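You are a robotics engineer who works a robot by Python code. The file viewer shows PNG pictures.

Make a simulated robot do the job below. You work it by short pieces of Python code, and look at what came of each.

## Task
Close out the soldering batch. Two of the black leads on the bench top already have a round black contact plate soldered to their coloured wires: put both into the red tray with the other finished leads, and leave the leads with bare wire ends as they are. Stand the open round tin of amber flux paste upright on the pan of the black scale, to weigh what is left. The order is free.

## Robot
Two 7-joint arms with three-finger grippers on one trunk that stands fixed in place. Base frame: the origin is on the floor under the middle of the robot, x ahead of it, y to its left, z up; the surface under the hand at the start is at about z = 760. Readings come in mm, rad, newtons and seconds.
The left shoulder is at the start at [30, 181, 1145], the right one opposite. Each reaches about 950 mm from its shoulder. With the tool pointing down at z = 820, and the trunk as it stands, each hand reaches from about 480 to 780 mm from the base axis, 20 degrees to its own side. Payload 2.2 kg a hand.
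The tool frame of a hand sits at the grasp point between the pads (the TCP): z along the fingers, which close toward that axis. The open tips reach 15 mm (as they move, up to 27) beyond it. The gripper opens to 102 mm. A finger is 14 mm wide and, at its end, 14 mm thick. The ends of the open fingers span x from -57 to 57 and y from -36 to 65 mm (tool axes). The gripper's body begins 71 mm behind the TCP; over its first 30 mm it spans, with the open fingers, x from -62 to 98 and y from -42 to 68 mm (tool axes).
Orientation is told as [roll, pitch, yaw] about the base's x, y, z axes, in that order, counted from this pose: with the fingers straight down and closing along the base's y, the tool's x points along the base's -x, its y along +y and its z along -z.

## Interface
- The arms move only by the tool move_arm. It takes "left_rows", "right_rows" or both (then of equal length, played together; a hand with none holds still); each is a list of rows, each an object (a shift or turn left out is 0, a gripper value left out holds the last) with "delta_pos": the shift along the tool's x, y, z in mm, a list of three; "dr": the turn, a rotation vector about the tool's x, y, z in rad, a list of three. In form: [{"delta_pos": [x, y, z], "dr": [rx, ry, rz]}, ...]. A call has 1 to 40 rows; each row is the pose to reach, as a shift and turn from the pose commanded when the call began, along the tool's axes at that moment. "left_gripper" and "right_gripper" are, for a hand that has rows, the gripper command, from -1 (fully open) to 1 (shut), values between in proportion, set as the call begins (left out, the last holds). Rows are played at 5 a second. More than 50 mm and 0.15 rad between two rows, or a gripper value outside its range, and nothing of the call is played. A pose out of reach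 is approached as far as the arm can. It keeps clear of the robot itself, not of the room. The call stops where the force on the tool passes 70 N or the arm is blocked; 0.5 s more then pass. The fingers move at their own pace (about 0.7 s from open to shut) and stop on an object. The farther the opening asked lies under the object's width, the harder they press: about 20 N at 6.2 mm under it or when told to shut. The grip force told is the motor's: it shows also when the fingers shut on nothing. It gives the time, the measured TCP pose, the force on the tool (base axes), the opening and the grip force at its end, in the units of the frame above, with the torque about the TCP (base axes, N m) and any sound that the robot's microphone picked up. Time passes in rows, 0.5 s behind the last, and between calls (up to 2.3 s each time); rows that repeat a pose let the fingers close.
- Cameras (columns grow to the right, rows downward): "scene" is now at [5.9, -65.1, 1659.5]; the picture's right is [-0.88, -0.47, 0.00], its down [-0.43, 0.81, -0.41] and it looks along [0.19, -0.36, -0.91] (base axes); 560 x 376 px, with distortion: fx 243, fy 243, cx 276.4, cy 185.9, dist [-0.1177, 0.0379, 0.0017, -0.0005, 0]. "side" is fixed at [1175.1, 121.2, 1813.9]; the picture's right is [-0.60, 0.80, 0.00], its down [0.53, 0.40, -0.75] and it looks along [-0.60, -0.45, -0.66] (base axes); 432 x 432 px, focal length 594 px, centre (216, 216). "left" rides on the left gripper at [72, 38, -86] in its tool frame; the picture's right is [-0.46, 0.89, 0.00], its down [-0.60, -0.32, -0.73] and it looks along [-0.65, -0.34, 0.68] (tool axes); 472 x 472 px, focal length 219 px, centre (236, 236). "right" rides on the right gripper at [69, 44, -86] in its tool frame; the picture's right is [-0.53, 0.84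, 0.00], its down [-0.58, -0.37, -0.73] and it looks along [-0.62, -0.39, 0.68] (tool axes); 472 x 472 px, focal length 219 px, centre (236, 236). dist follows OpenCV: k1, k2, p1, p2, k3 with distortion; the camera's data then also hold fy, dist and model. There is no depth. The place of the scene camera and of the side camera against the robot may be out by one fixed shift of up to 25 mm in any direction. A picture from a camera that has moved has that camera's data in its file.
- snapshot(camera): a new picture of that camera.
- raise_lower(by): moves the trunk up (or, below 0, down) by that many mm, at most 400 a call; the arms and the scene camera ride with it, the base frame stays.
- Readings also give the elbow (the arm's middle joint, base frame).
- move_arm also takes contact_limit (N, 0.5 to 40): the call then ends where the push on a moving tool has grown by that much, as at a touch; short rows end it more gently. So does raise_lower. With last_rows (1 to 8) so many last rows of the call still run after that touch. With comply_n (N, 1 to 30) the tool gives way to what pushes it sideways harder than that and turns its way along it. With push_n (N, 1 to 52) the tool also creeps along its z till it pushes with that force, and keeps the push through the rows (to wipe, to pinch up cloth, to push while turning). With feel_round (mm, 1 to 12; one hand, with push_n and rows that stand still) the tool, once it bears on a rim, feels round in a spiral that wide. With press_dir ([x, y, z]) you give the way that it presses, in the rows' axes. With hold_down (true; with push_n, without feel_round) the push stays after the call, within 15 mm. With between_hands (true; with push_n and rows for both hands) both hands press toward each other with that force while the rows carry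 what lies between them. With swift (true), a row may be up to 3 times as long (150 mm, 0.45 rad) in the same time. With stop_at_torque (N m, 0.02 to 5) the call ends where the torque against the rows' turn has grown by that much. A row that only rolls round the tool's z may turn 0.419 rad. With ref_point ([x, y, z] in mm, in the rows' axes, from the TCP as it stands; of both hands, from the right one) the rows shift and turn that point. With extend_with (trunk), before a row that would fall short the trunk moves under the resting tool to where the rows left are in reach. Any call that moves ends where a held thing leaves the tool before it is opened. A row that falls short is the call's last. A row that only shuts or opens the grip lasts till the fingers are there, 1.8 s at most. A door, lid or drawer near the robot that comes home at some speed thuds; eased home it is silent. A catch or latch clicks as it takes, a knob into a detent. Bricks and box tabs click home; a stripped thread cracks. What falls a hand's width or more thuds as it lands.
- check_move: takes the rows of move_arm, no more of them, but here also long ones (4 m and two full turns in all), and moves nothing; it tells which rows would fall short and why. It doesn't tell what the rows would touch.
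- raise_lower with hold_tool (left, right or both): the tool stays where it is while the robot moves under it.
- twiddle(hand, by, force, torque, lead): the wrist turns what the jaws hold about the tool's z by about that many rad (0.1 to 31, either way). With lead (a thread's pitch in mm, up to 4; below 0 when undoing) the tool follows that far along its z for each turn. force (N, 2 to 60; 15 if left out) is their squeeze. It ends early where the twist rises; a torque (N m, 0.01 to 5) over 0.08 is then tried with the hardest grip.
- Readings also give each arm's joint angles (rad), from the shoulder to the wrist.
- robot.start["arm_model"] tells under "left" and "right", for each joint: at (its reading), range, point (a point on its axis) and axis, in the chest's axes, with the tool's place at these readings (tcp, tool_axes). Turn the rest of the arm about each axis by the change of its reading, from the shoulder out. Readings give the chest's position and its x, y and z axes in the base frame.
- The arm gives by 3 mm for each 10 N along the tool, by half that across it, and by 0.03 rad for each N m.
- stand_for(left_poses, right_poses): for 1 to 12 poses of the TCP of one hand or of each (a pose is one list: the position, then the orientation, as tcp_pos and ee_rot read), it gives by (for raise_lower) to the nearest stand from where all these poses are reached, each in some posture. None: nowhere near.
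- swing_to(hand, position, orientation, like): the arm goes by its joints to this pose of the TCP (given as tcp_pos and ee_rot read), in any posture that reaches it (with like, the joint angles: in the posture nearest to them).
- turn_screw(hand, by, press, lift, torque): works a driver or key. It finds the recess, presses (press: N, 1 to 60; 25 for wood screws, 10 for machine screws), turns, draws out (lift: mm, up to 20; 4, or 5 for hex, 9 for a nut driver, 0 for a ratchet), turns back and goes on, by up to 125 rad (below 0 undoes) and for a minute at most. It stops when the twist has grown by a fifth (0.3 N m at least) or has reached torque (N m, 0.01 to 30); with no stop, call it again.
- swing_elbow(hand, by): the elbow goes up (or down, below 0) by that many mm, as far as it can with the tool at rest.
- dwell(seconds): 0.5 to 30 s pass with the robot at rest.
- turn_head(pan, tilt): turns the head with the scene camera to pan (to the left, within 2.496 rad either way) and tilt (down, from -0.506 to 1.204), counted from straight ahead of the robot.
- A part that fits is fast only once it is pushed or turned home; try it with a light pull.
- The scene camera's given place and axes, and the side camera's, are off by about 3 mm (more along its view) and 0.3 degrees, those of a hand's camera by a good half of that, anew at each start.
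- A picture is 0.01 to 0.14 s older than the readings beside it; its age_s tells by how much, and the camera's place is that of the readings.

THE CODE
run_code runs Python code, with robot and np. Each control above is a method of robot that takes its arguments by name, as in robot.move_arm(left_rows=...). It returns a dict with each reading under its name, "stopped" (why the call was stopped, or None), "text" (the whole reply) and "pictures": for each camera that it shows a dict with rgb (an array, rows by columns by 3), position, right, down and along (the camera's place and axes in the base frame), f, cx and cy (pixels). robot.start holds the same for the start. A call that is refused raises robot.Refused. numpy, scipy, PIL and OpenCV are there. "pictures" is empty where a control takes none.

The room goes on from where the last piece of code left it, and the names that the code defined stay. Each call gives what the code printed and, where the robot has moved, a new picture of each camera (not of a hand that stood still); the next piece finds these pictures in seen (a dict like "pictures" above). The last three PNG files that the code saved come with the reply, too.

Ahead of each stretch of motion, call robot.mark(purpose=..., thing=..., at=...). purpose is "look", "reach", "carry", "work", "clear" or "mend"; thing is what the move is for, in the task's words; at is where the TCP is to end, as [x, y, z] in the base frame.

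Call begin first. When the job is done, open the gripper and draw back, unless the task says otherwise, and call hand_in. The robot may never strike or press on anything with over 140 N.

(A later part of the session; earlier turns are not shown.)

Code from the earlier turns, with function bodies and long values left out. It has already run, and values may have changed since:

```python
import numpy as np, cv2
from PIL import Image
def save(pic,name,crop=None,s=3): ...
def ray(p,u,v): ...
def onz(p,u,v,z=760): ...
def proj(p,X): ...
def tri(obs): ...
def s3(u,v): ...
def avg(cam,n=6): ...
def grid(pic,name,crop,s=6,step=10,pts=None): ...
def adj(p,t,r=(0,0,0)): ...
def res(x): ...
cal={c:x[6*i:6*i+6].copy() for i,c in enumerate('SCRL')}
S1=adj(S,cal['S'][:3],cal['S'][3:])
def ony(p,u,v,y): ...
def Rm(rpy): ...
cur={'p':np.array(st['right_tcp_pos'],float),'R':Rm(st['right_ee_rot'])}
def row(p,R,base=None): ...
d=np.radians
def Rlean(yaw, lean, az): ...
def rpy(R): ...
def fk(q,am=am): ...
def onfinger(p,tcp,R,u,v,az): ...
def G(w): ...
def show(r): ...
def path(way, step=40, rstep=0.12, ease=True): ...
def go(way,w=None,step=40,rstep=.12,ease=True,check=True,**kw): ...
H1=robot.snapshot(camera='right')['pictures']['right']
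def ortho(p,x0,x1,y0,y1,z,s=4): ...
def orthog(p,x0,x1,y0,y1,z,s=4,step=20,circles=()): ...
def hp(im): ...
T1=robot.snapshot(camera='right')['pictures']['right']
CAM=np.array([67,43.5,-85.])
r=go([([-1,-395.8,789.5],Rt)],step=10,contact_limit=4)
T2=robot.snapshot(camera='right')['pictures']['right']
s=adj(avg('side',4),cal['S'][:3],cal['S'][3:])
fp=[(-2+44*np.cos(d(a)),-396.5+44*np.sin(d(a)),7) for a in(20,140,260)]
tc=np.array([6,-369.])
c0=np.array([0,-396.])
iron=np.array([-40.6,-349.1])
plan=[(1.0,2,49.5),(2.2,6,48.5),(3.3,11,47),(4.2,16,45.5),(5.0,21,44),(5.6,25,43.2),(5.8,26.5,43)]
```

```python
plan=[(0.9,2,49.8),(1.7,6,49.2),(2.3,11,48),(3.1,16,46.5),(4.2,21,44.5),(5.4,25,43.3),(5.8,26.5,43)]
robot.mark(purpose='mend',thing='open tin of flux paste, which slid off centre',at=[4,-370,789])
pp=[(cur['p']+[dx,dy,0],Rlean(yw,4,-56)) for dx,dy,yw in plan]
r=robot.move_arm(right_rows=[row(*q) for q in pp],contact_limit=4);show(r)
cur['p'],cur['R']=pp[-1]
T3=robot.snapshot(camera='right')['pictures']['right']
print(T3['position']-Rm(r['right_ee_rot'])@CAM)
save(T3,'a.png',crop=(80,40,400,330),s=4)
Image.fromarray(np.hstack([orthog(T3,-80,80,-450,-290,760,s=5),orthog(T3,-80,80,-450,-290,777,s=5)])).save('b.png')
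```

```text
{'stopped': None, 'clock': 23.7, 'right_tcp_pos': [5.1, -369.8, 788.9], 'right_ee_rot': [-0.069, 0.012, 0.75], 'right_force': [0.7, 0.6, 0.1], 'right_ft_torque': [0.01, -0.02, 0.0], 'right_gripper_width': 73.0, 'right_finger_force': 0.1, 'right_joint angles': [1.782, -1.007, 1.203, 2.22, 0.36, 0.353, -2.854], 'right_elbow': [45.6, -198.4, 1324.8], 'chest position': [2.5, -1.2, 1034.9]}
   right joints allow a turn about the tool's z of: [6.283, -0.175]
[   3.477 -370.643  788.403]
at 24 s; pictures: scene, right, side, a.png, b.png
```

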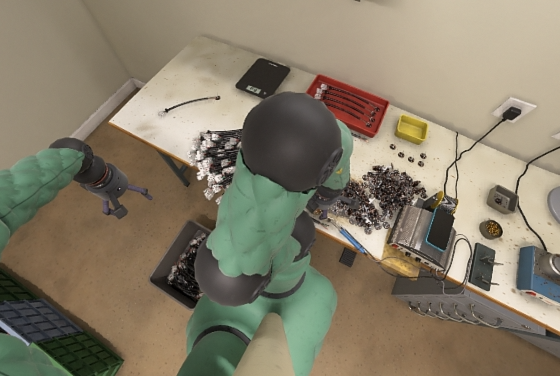

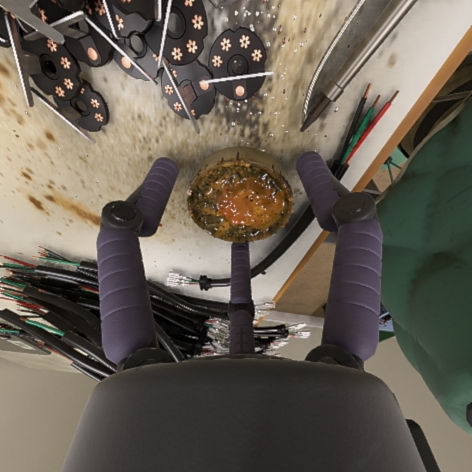

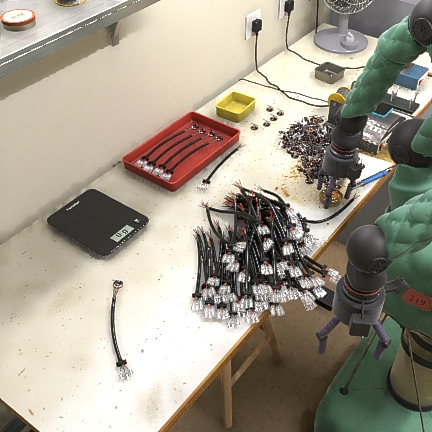

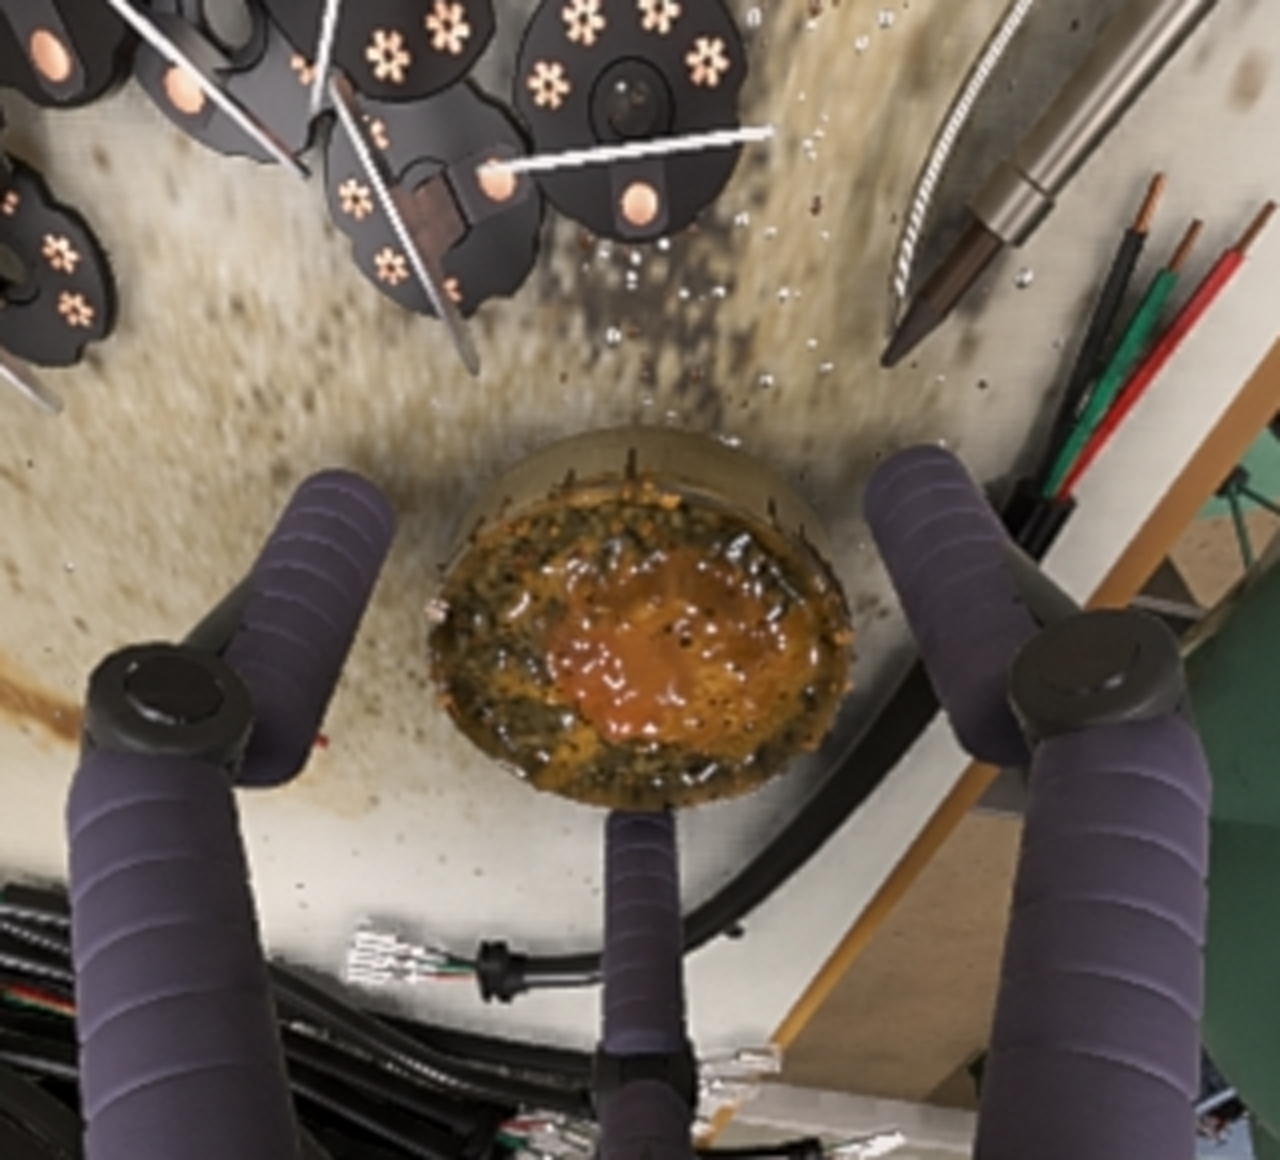

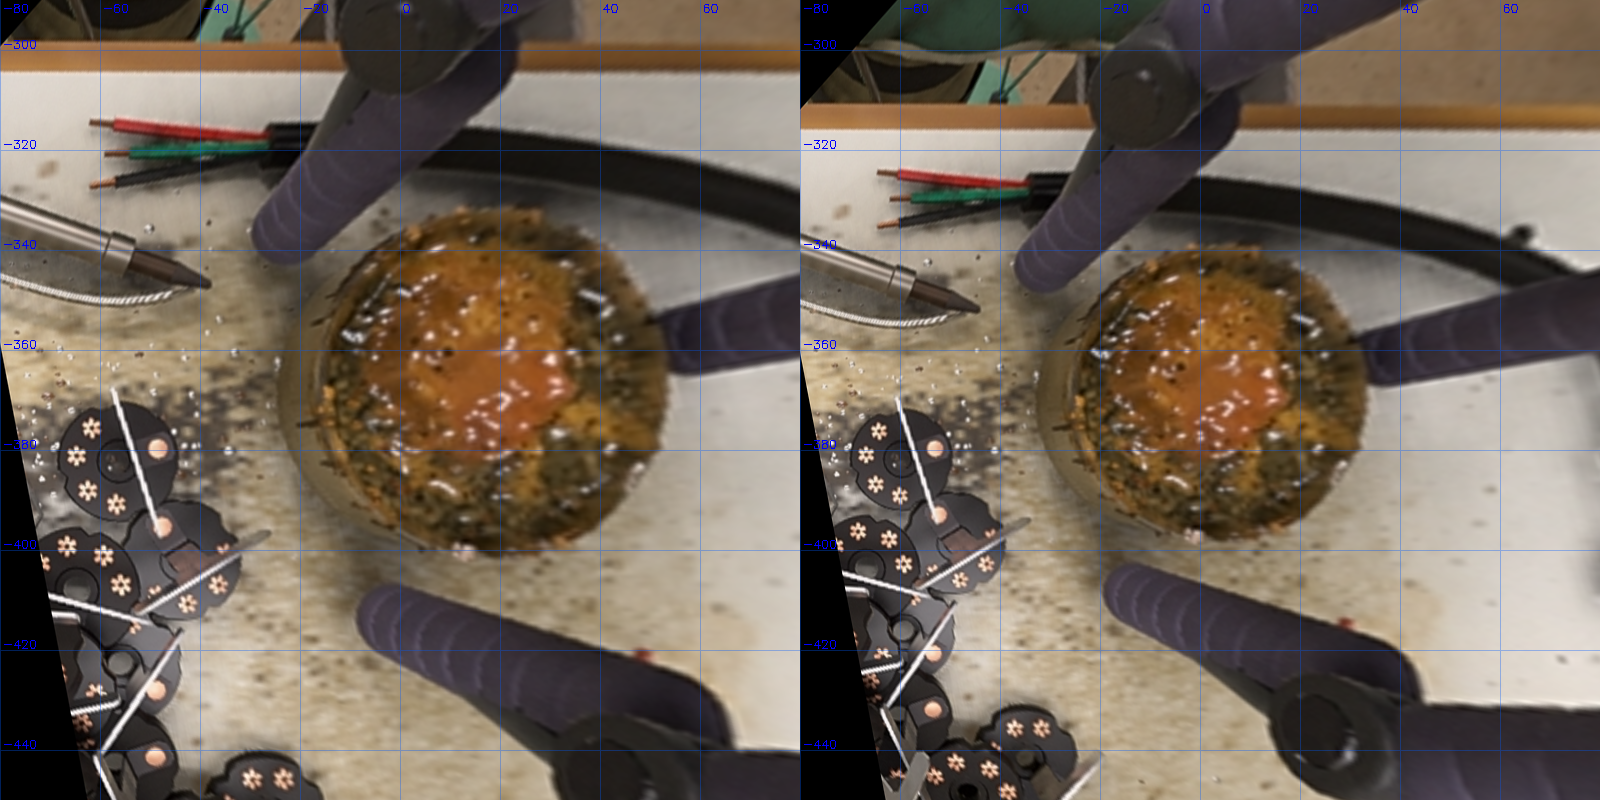

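```python
robot.mark(purpose='reach',thing='open tin of flux paste',at=[4,-370,789])
r=robot.move_arm(right_rows=[row(cur['p'],cur['R'])],right_gripper=G(55.5));show(r)
T4=robot.snapshot(camera='right')['pictures']['right']
save(T4,'a.png',crop=(80,40,400,330),s=4)
Image.fromarray(np.hstack([orthog(S1,340,560,-930,-670,777,s=3,circles=[(442,-794,30)]),orthog(H1,340,560,-930,-670,777,s=3,circles=[(442,-794,30)])])).save('b.png')
Rt=cur['R']
for p in[(441,-792),(443,-795),(445,-798),(447,-801)]:
    print(p,robot.check_move(right_rows=[row([4,-400,860],Rt),row([150,-660,870],Rt),row([*p,845],Rt),row([*p,803],Rt)])['text'][:200])
```

```text
{'stopped': None, 'clock': 24.8, 'right_tcp_pos': [4.2, -368.8, 788.0], 'right_ee_rot': [-0.064, 0.011, 0.751], 'right_force': [0.4, 0.2, -0.2], 'right_ft_torque': [0.02, -0.01, 0.01], 'right_gripper_width': 58.0, 'right_finger_force': 15.8, 'right_joint angles': [1.78, -1.004, 1.199, 2.222, 0.351, 0.353, -2.845], 'right_elbow': [47.6, -198.3, 1324.8], 'chest position': [2.5, -1.2, 1034.9]}
   right joints allow a turn about the tool's z of: [6.283, -0.175]
(441, -792) every row is in reach
(443, -795) every row is in reach
(445, -798) every row is in reach
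(447, -801) right hand would fall short: row 3, 4 (row 3: the arm is stretched; short by 5.0 mm and 0.0 rad; no clear posture reaches the last pose from here; it does with the tool turned by [-0.192, -0.175, 0.0]
at 25 s; pictures: scene, right, side, a.png, b.png
```

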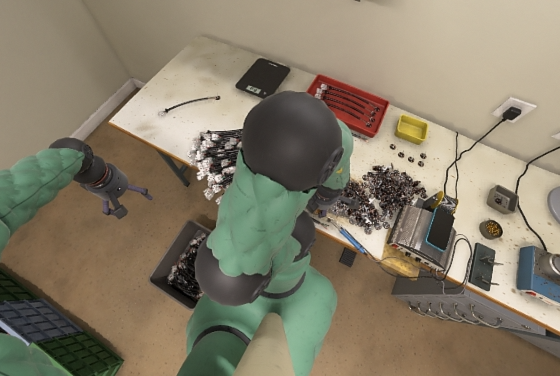

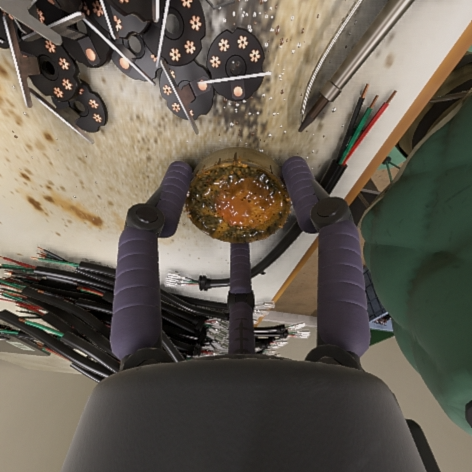

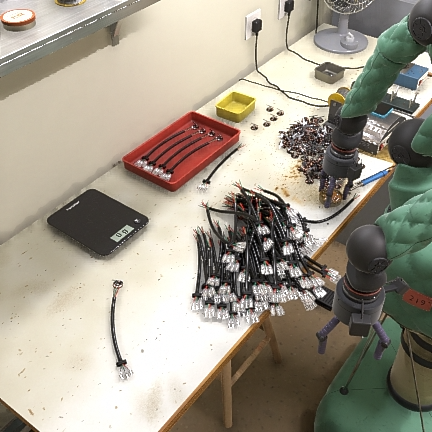

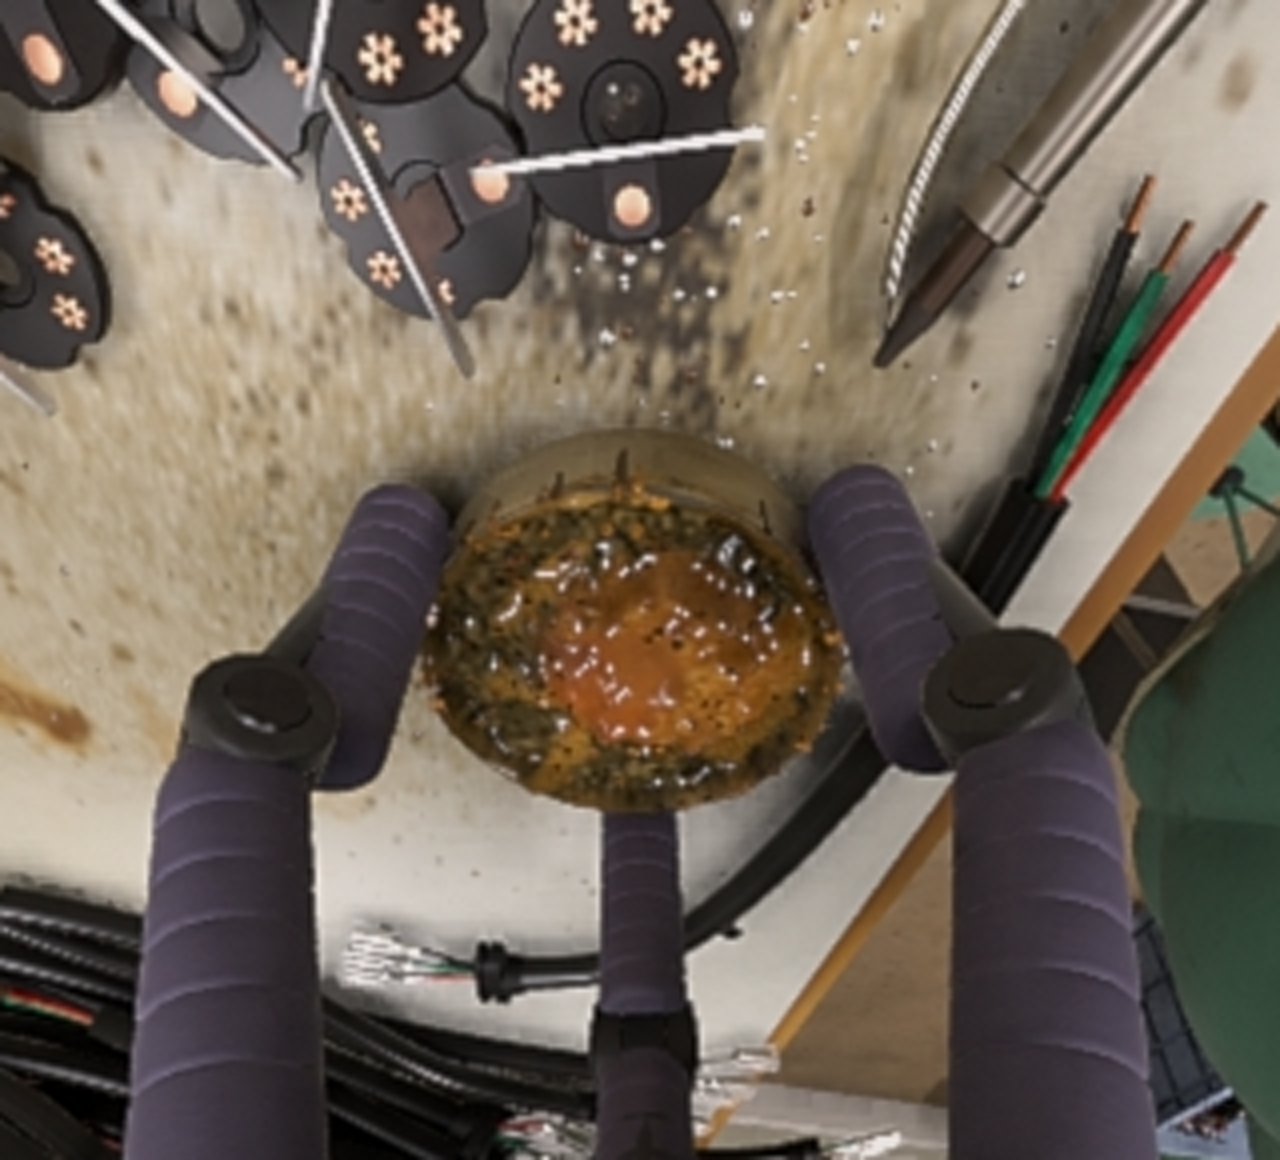

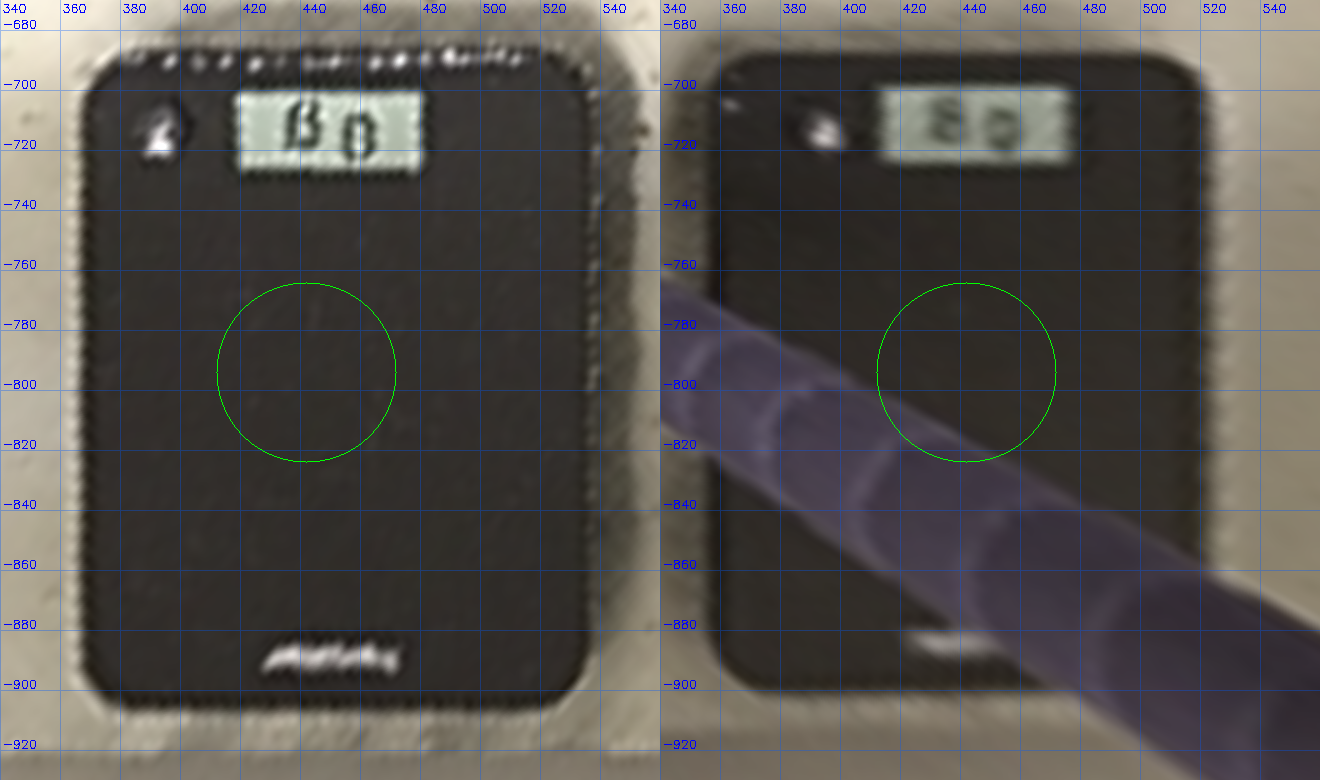

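```python
cur['p']=np.array([4.3,-369.7,788.7])
robot.mark(purpose='carry',thing='open tin of flux paste to the pan of the scale',at=[442,-794,804])
r=go([([5,-376,830],Rt),([15,-450,868],Rt),([50,-610,878],Rt),([170,-720,875],Rt),([380,-785,860],Rt),([442,-794,828],Rt)],step=38)
U1=robot.snapshot(camera='right')['pictures']['right']
print(U1['position']-Rm(r['right_ee_rot'])@CAM)
save(U1,'a.png',s=3)
Image.fromarray(np.hstack([orthog(U1,340,560,-930,-670,z,s=3,circles=[(442,-794,30)]) for z in(772,778)])).save('b.png')
```

```text
{'stopped': None, 'clock': 30.4, 'right_tcp_pos': [441.0, -795.8, 829.3], 'right_ee_rot': [-0.068, 0.015, 0.752], 'right_force': [0.4, 0.3, -0.1], 'right_ft_torque': [0.02, 0.01, 0.02], 'right_gripper_width': 58.0, 'right_finger_force': 15.6, 'right_joint angles': [0.944, 1.026, 0.075, 0.342, -0.209, 1.342, -1.691], 'right_elbow': [233.8, -495.6, 1077.5], 'chest position': [2.5, -2.9, 1035.5]}
   right joints allow a turn about the tool's z of: [4.712, -1.222]
[ 441.621 -796.89   827.956]
at 30 s; pictures: scene, right, side, a.png, b.png
```

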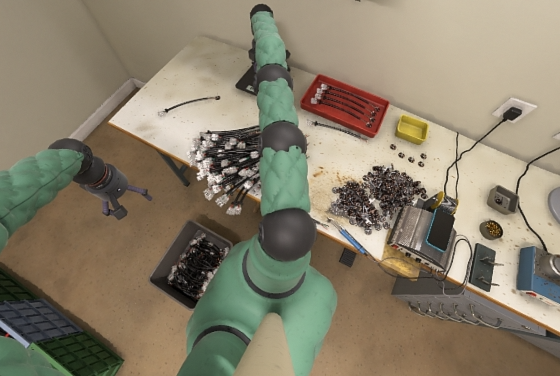

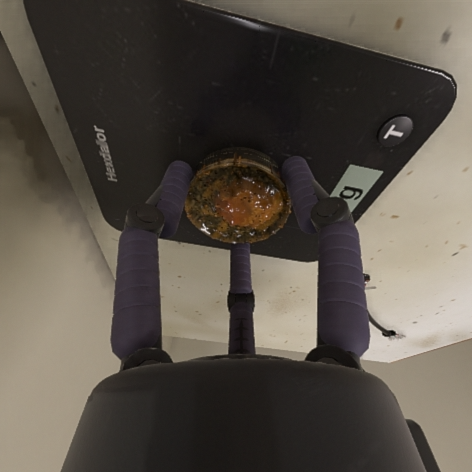

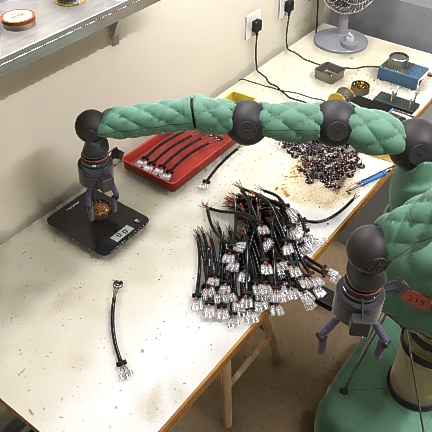

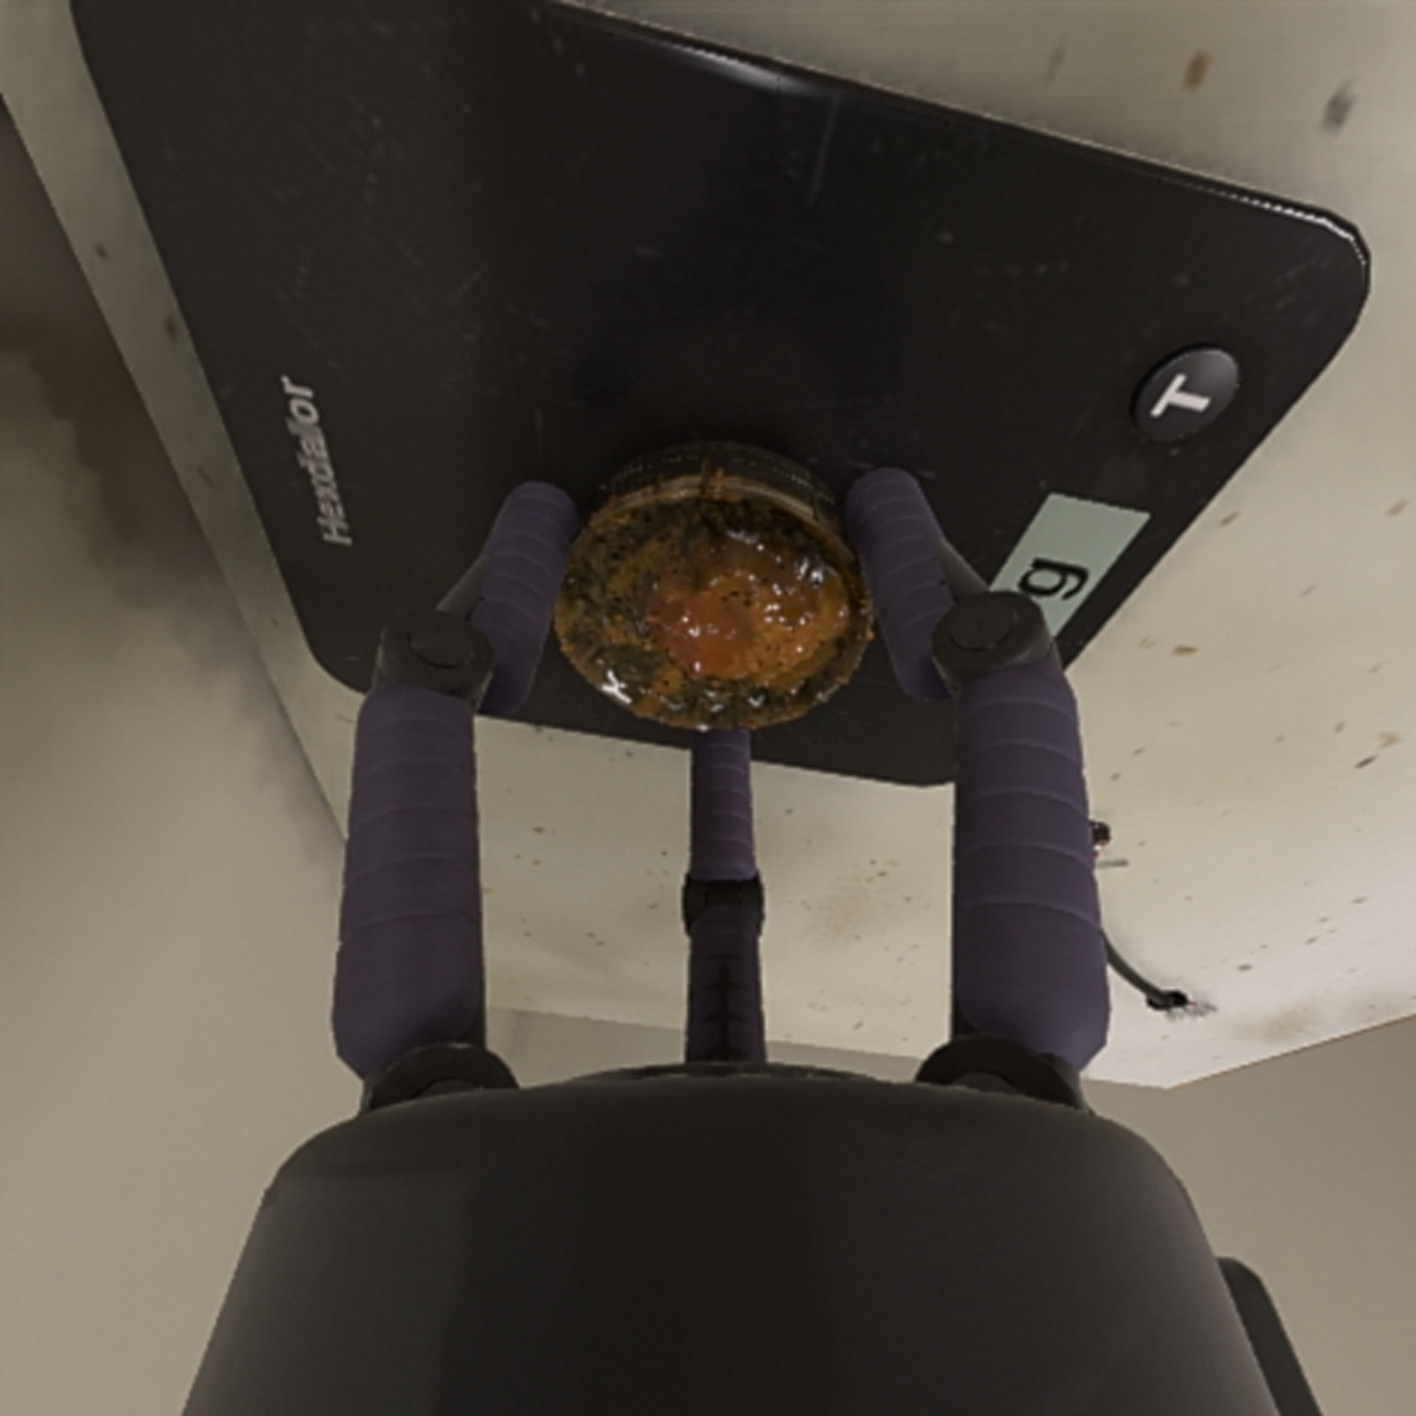

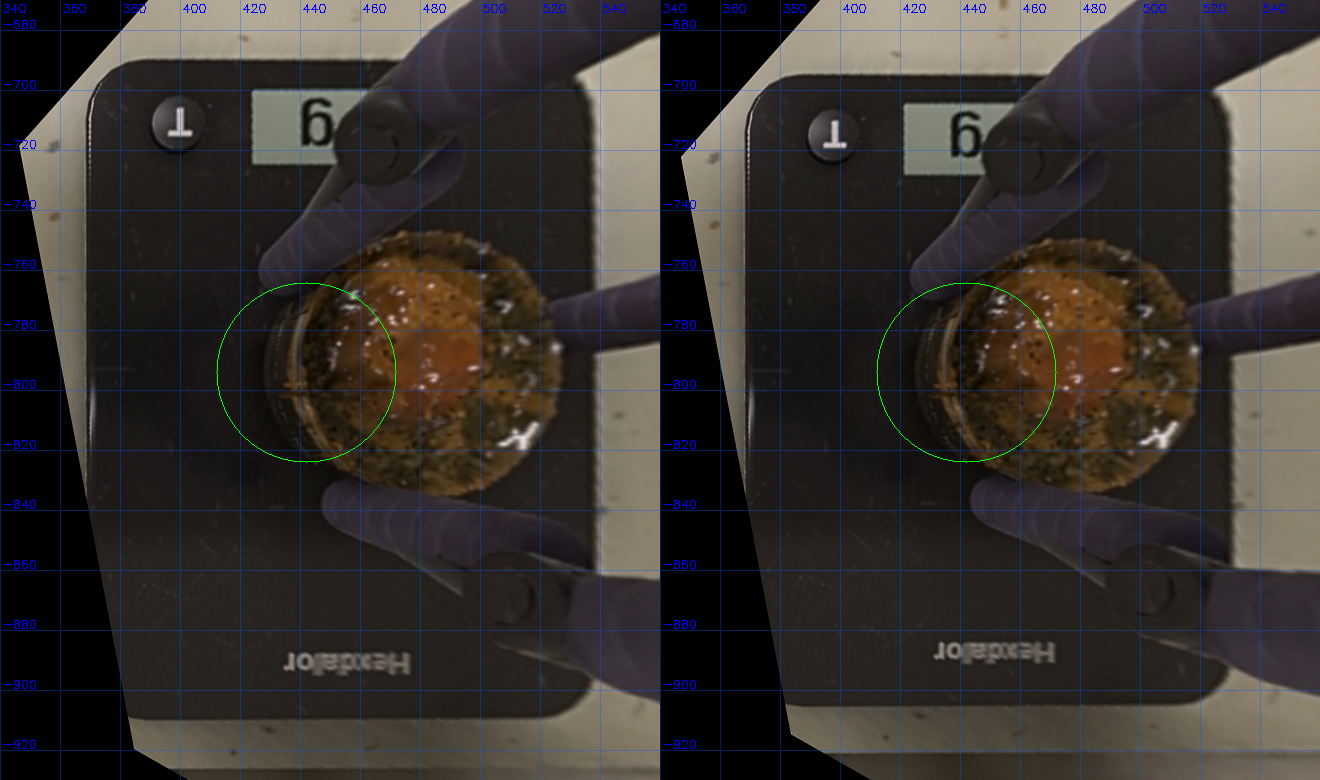

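```python
zs=[824,819,814,811]+list(np.arange(809,797,-1.2))
rows=[row([442,-794,z],cur['R']) for z in zs]
r=robot.move_arm(right_rows=rows,contact_limit=2.5);show(r)
cur['p']=np.array([442,-794.5,r['right_tcp_pos'][2] if r['stopped'] else zs[-1]])
if r['stopped'] and r['right_tcp_pos'][2]<808:
    robot.mark(purpose='clear',thing='tin of flux paste on the scale',at=[442,-794,804])
    r=robot.move_arm(right_rows=[row(cur['p'],cur['R'])],right_gripper=G(80));show(r)
s=adj(avg('side',6),cal['S'][:3],cal['S'][3:]);c=adj(avg('scene',6),cal['C'][:3],cal['C'][3:])
grid(s,'a.png',(30,130,180,280),s=7)
Image.fromarray(np.hstack([orthog(q,540,780,-650,-400,763,s=3) for q in(s,c)])).save('b.png')
```

```text
{'stopped': "stopped in row 11 (right hand): the force on the tool changed by as much as was asked; the commanded pose now lies on the row's line, as far along as the tool got", 'clock': 33.0, 'right_tcp_pos': [439.3, -795.3, 806.6], 'right_ee_rot': [-0.064, 0.014, 0.751], 'right_force': [0.1, 0.2, 1.2], 'right_ft_torque': [0.03, -0.03, -0.01], 'right_gripper_width': 58.0, 'right_finger_force': 15.4, 'right_joint angles': [0.951, 1.031, 0.127, 0.314, -0.208, 1.312, -1.691], 'right_elbow': [231.6, -493.8, 1068.0], 'chest position': [3.2, -2.2, 1035.7]}
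   right joints allow a turn about the tool's z of: [4.712, -1.222]
   stopped in row 11 (right hand): the force on the tool changed by as much as was asked; the commanded pose now lies on the row's line, as far along as the tool got
{'stopped': None, 'clock': 33.7, 'right_tcp_pos': [441.1, -794.2, 807.3], 'right_ee_rot': [-0.064, 0.011, 0.751], 'right_force': [-0.8, 0.1, -0.2], 'right_ft_torque': [-0.04, 0.02, -0.03], 'right_gripper_width': 77.8, 'right_finger_force': 0.1, 'right_joint angles': [0.951, 1.052, 0.108, 0.305, -0.208, 1.325, -1.693], 'right_elbow': [232.0, -491.8, 1064.1], 'chest position': [3.2, -2.3, 1035.7]}
   right joints allow a turn about the tool's z of: [4.712, -1.222]
at 34 s; pictures: scene, right, side, a.png, b.png
```

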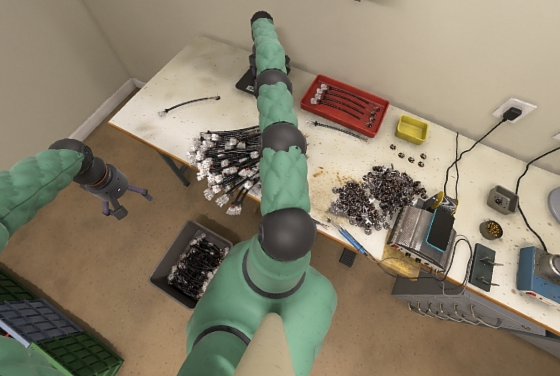

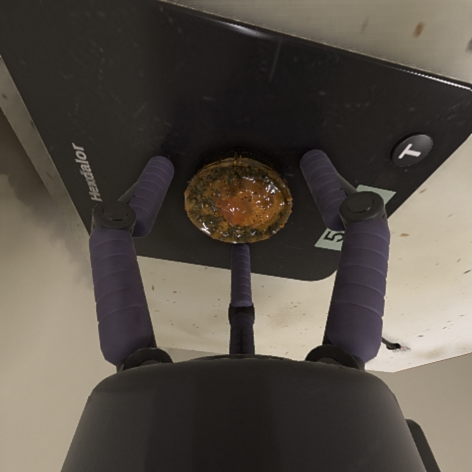

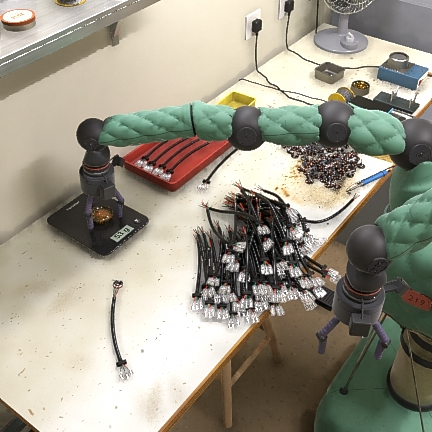

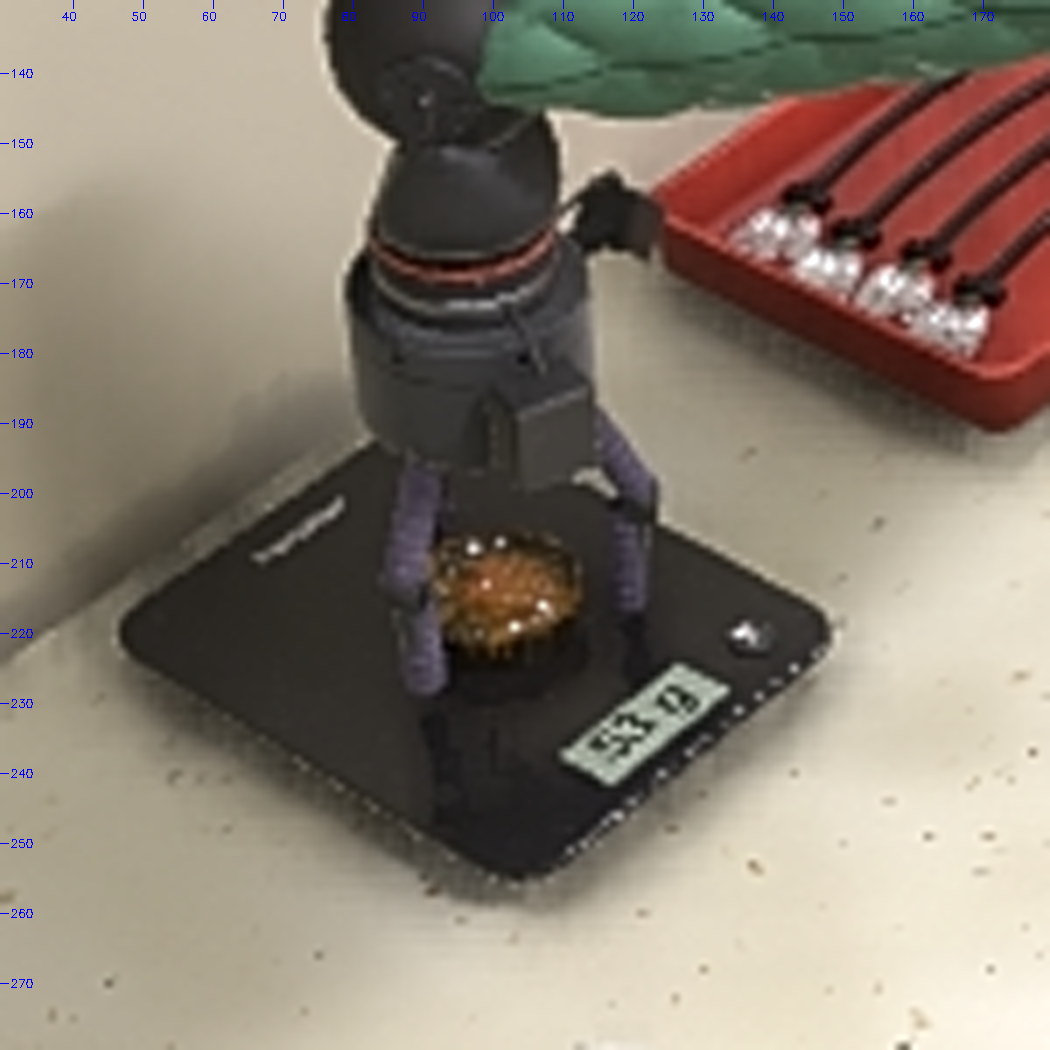

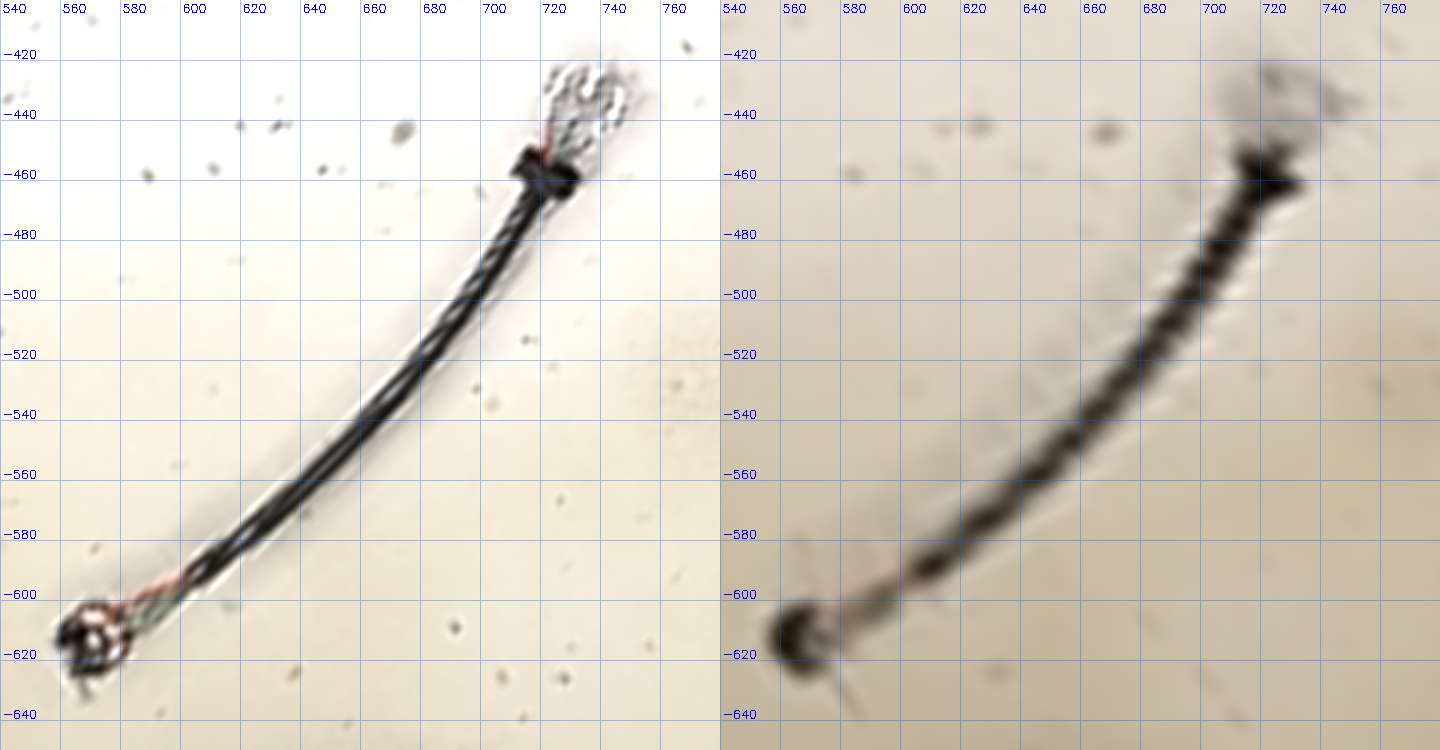

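```python
cur['p']=np.array([440.6,-794.5,806.5])
RA=Rlean(47.6,2,-41)
pA=np.array([667,-540,786.5])
for ln in(0,1,2,3):print(ln,robot.check_move(right_rows=[row(pA+[0,0,40],Rlean(47.6,ln,-41)),row(pA,Rlean(47.6,ln,-41))])['text'][:120])
robot.mark(purpose='reach',thing='second finished lead, near the scale',at=pA.tolist())
r=go([([440,-791,845],Rt),([490,-725,865],Rlean(44,3.5,-52)),([620,-580,855],Rlean(47,2.3,-43)),(pA+[0,0,42],RA)],step=36)
A1=robot.snapshot(camera='right')['pictures']['right']
print(A1['position']-Rm(r['right_ee_rot'])@CAM)
Image.fromarray(orthog(A1,560,780,-640,-410,763.5,s=5)).save('b.png')
```

```text
0 right hand would fall short: row 1 (row 1: the arm is stretched; short by 9.0 mm and 0.0 rad; no clear posture reaches t
1 every row is in reach
2 every row is in reach
3 every row is in reach
{'stopped': None, 'clock': 37.3, 'right_tcp_pos': [667.5, -539.7, 828.5], 'right_ee_rot': [-0.035, 0.0, 0.828], 'right_force': [0.8, 0.6, -0.3], 'right_ft_torque': [0.0, 0.04, -0.02], 'right_gripper_width': 77.8, 'right_finger_force': 0.1, 'right_joint angles': [0.473, 1.154, 0.108, 0.283, -0.325, 1.401, -1.283], 'right_elbow': [346.9, -371.0, 1072.5], 'chest position': [3.5, -2.4, 1036.3]}
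   right joints allow a turn about the tool's z of: [4.189, -1.745]
[ 667.828 -539.964  827.574]
at 37 s; pictures: scene, right, side, b.png
```

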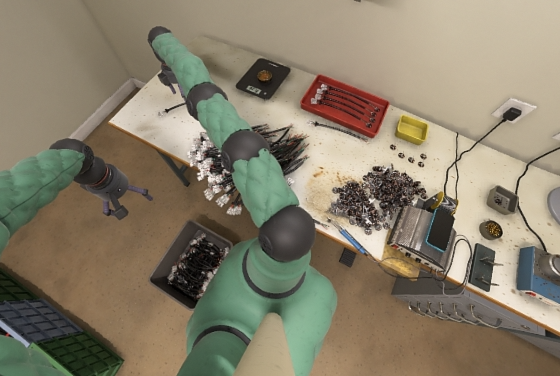

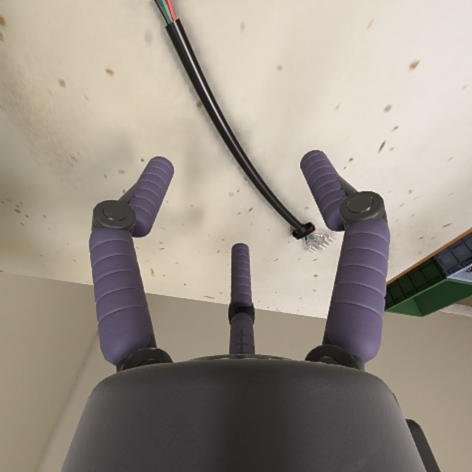

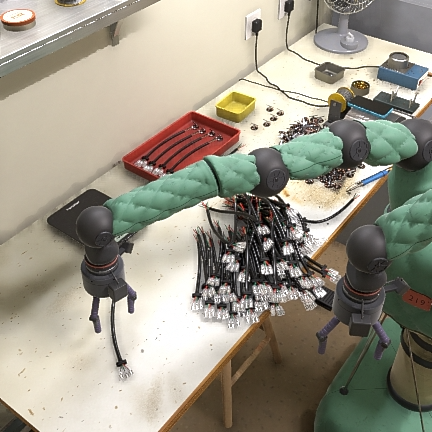

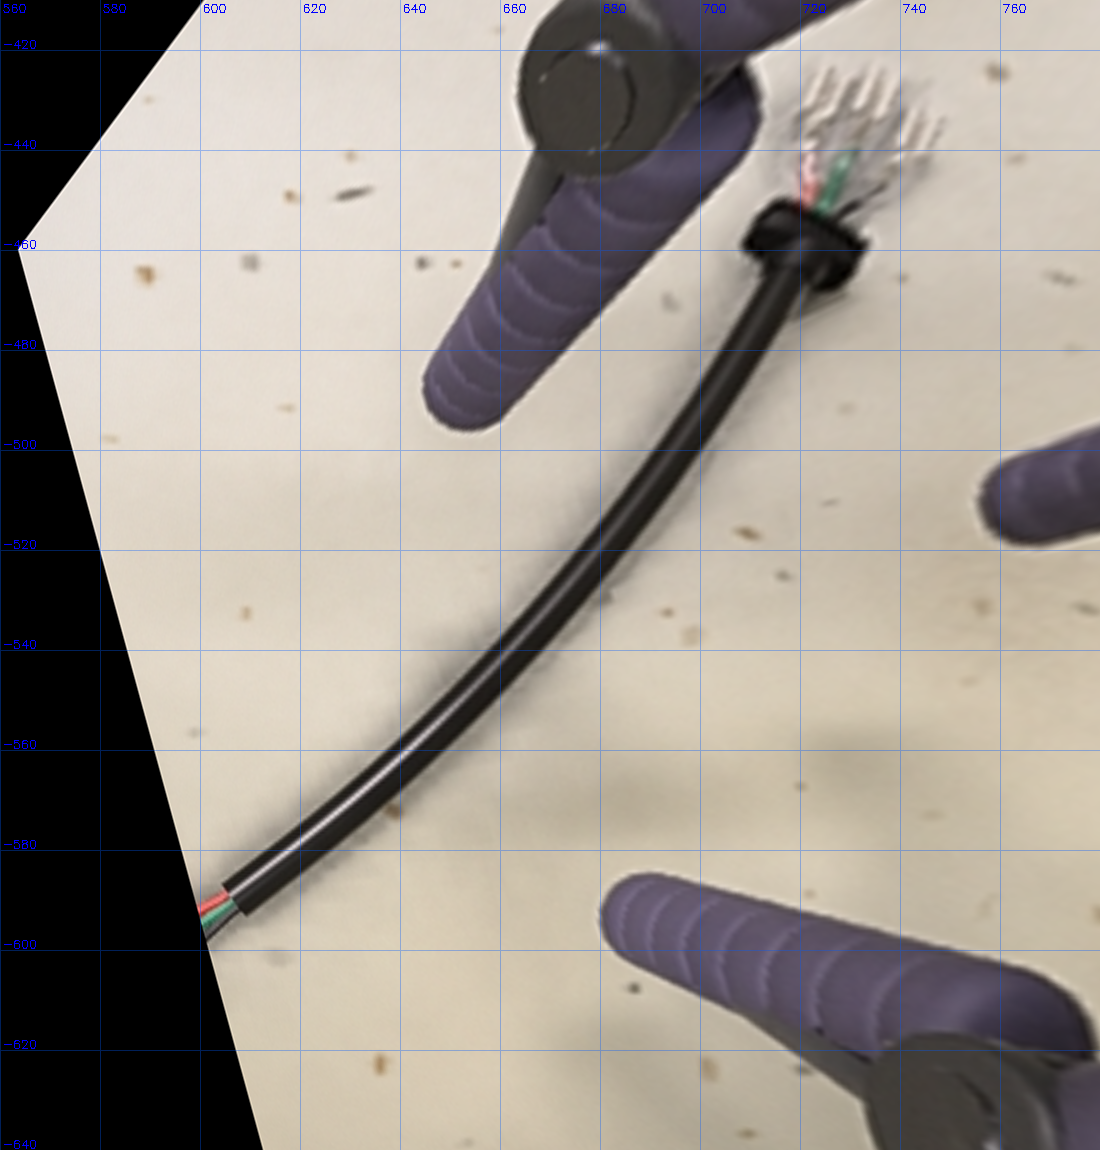

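```python
cur['p']=np.array([667.4,-539.8,828.2])
RA=Rlean(46.4,1.3,-42)
zs=list(np.arange(823,793,-5))+list(np.arange(793,781,-1.2))
rows=[row([666.8,-540.4,z],RA) for z in zs]
print(robot.check_move(right_rows=rows)['text'])
r=robot.move_arm(right_rows=rows,right_gripper=G(38),contact_limit=3.0);show(r)
cur['p']=np.array([666.8,-540.4,r['right_tcp_pos'][2] if r['stopped'] else zs[-1]]);cur['R']=RA
A2=robot.snapshot(camera='right')['pictures']['right']
print(A2['position']-Rm(r['right_ee_rot'])@CAM)
save(A2,'a.png',crop=(80,0,380,330),s=4)
```

```text
every row is in reach
{'stopped': "stopped in row 15 (right hand): the force on the tool changed by as much as was asked; the commanded pose now lies on the row's line, as far along as the tool got", 'clock': 40.9, 'right_tcp_pos': [666.0, -541.3, 788.1], 'right_ee_rot': [-0.02, -0.001, 0.813], 'right_force': [-0.3, -0.6, 1.3], 'right_ft_torque': [0.02, 0.03, 0.01], 'right_gripper_width': 35.9, 'right_finger_force': 0.0, 'right_joint angles': [0.494, 1.274, -0.007, 0.318, -0.318, 1.37, -1.274], 'right_elbow': [354.8, -370.5, 1047.2], 'chest position': [4.9, -2.7, 1034.3]}
   right joints allow a turn about the tool's z of: [4.189, -1.745]
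   stopped in row 15 (right hand): the force on the tool changed by as much as was asked; the commanded pose now lies on the row's line, as far along as the tool got
[ 667.233 -543.334  787.754]
at 41 s; pictures: scene, right, side, a.png
```

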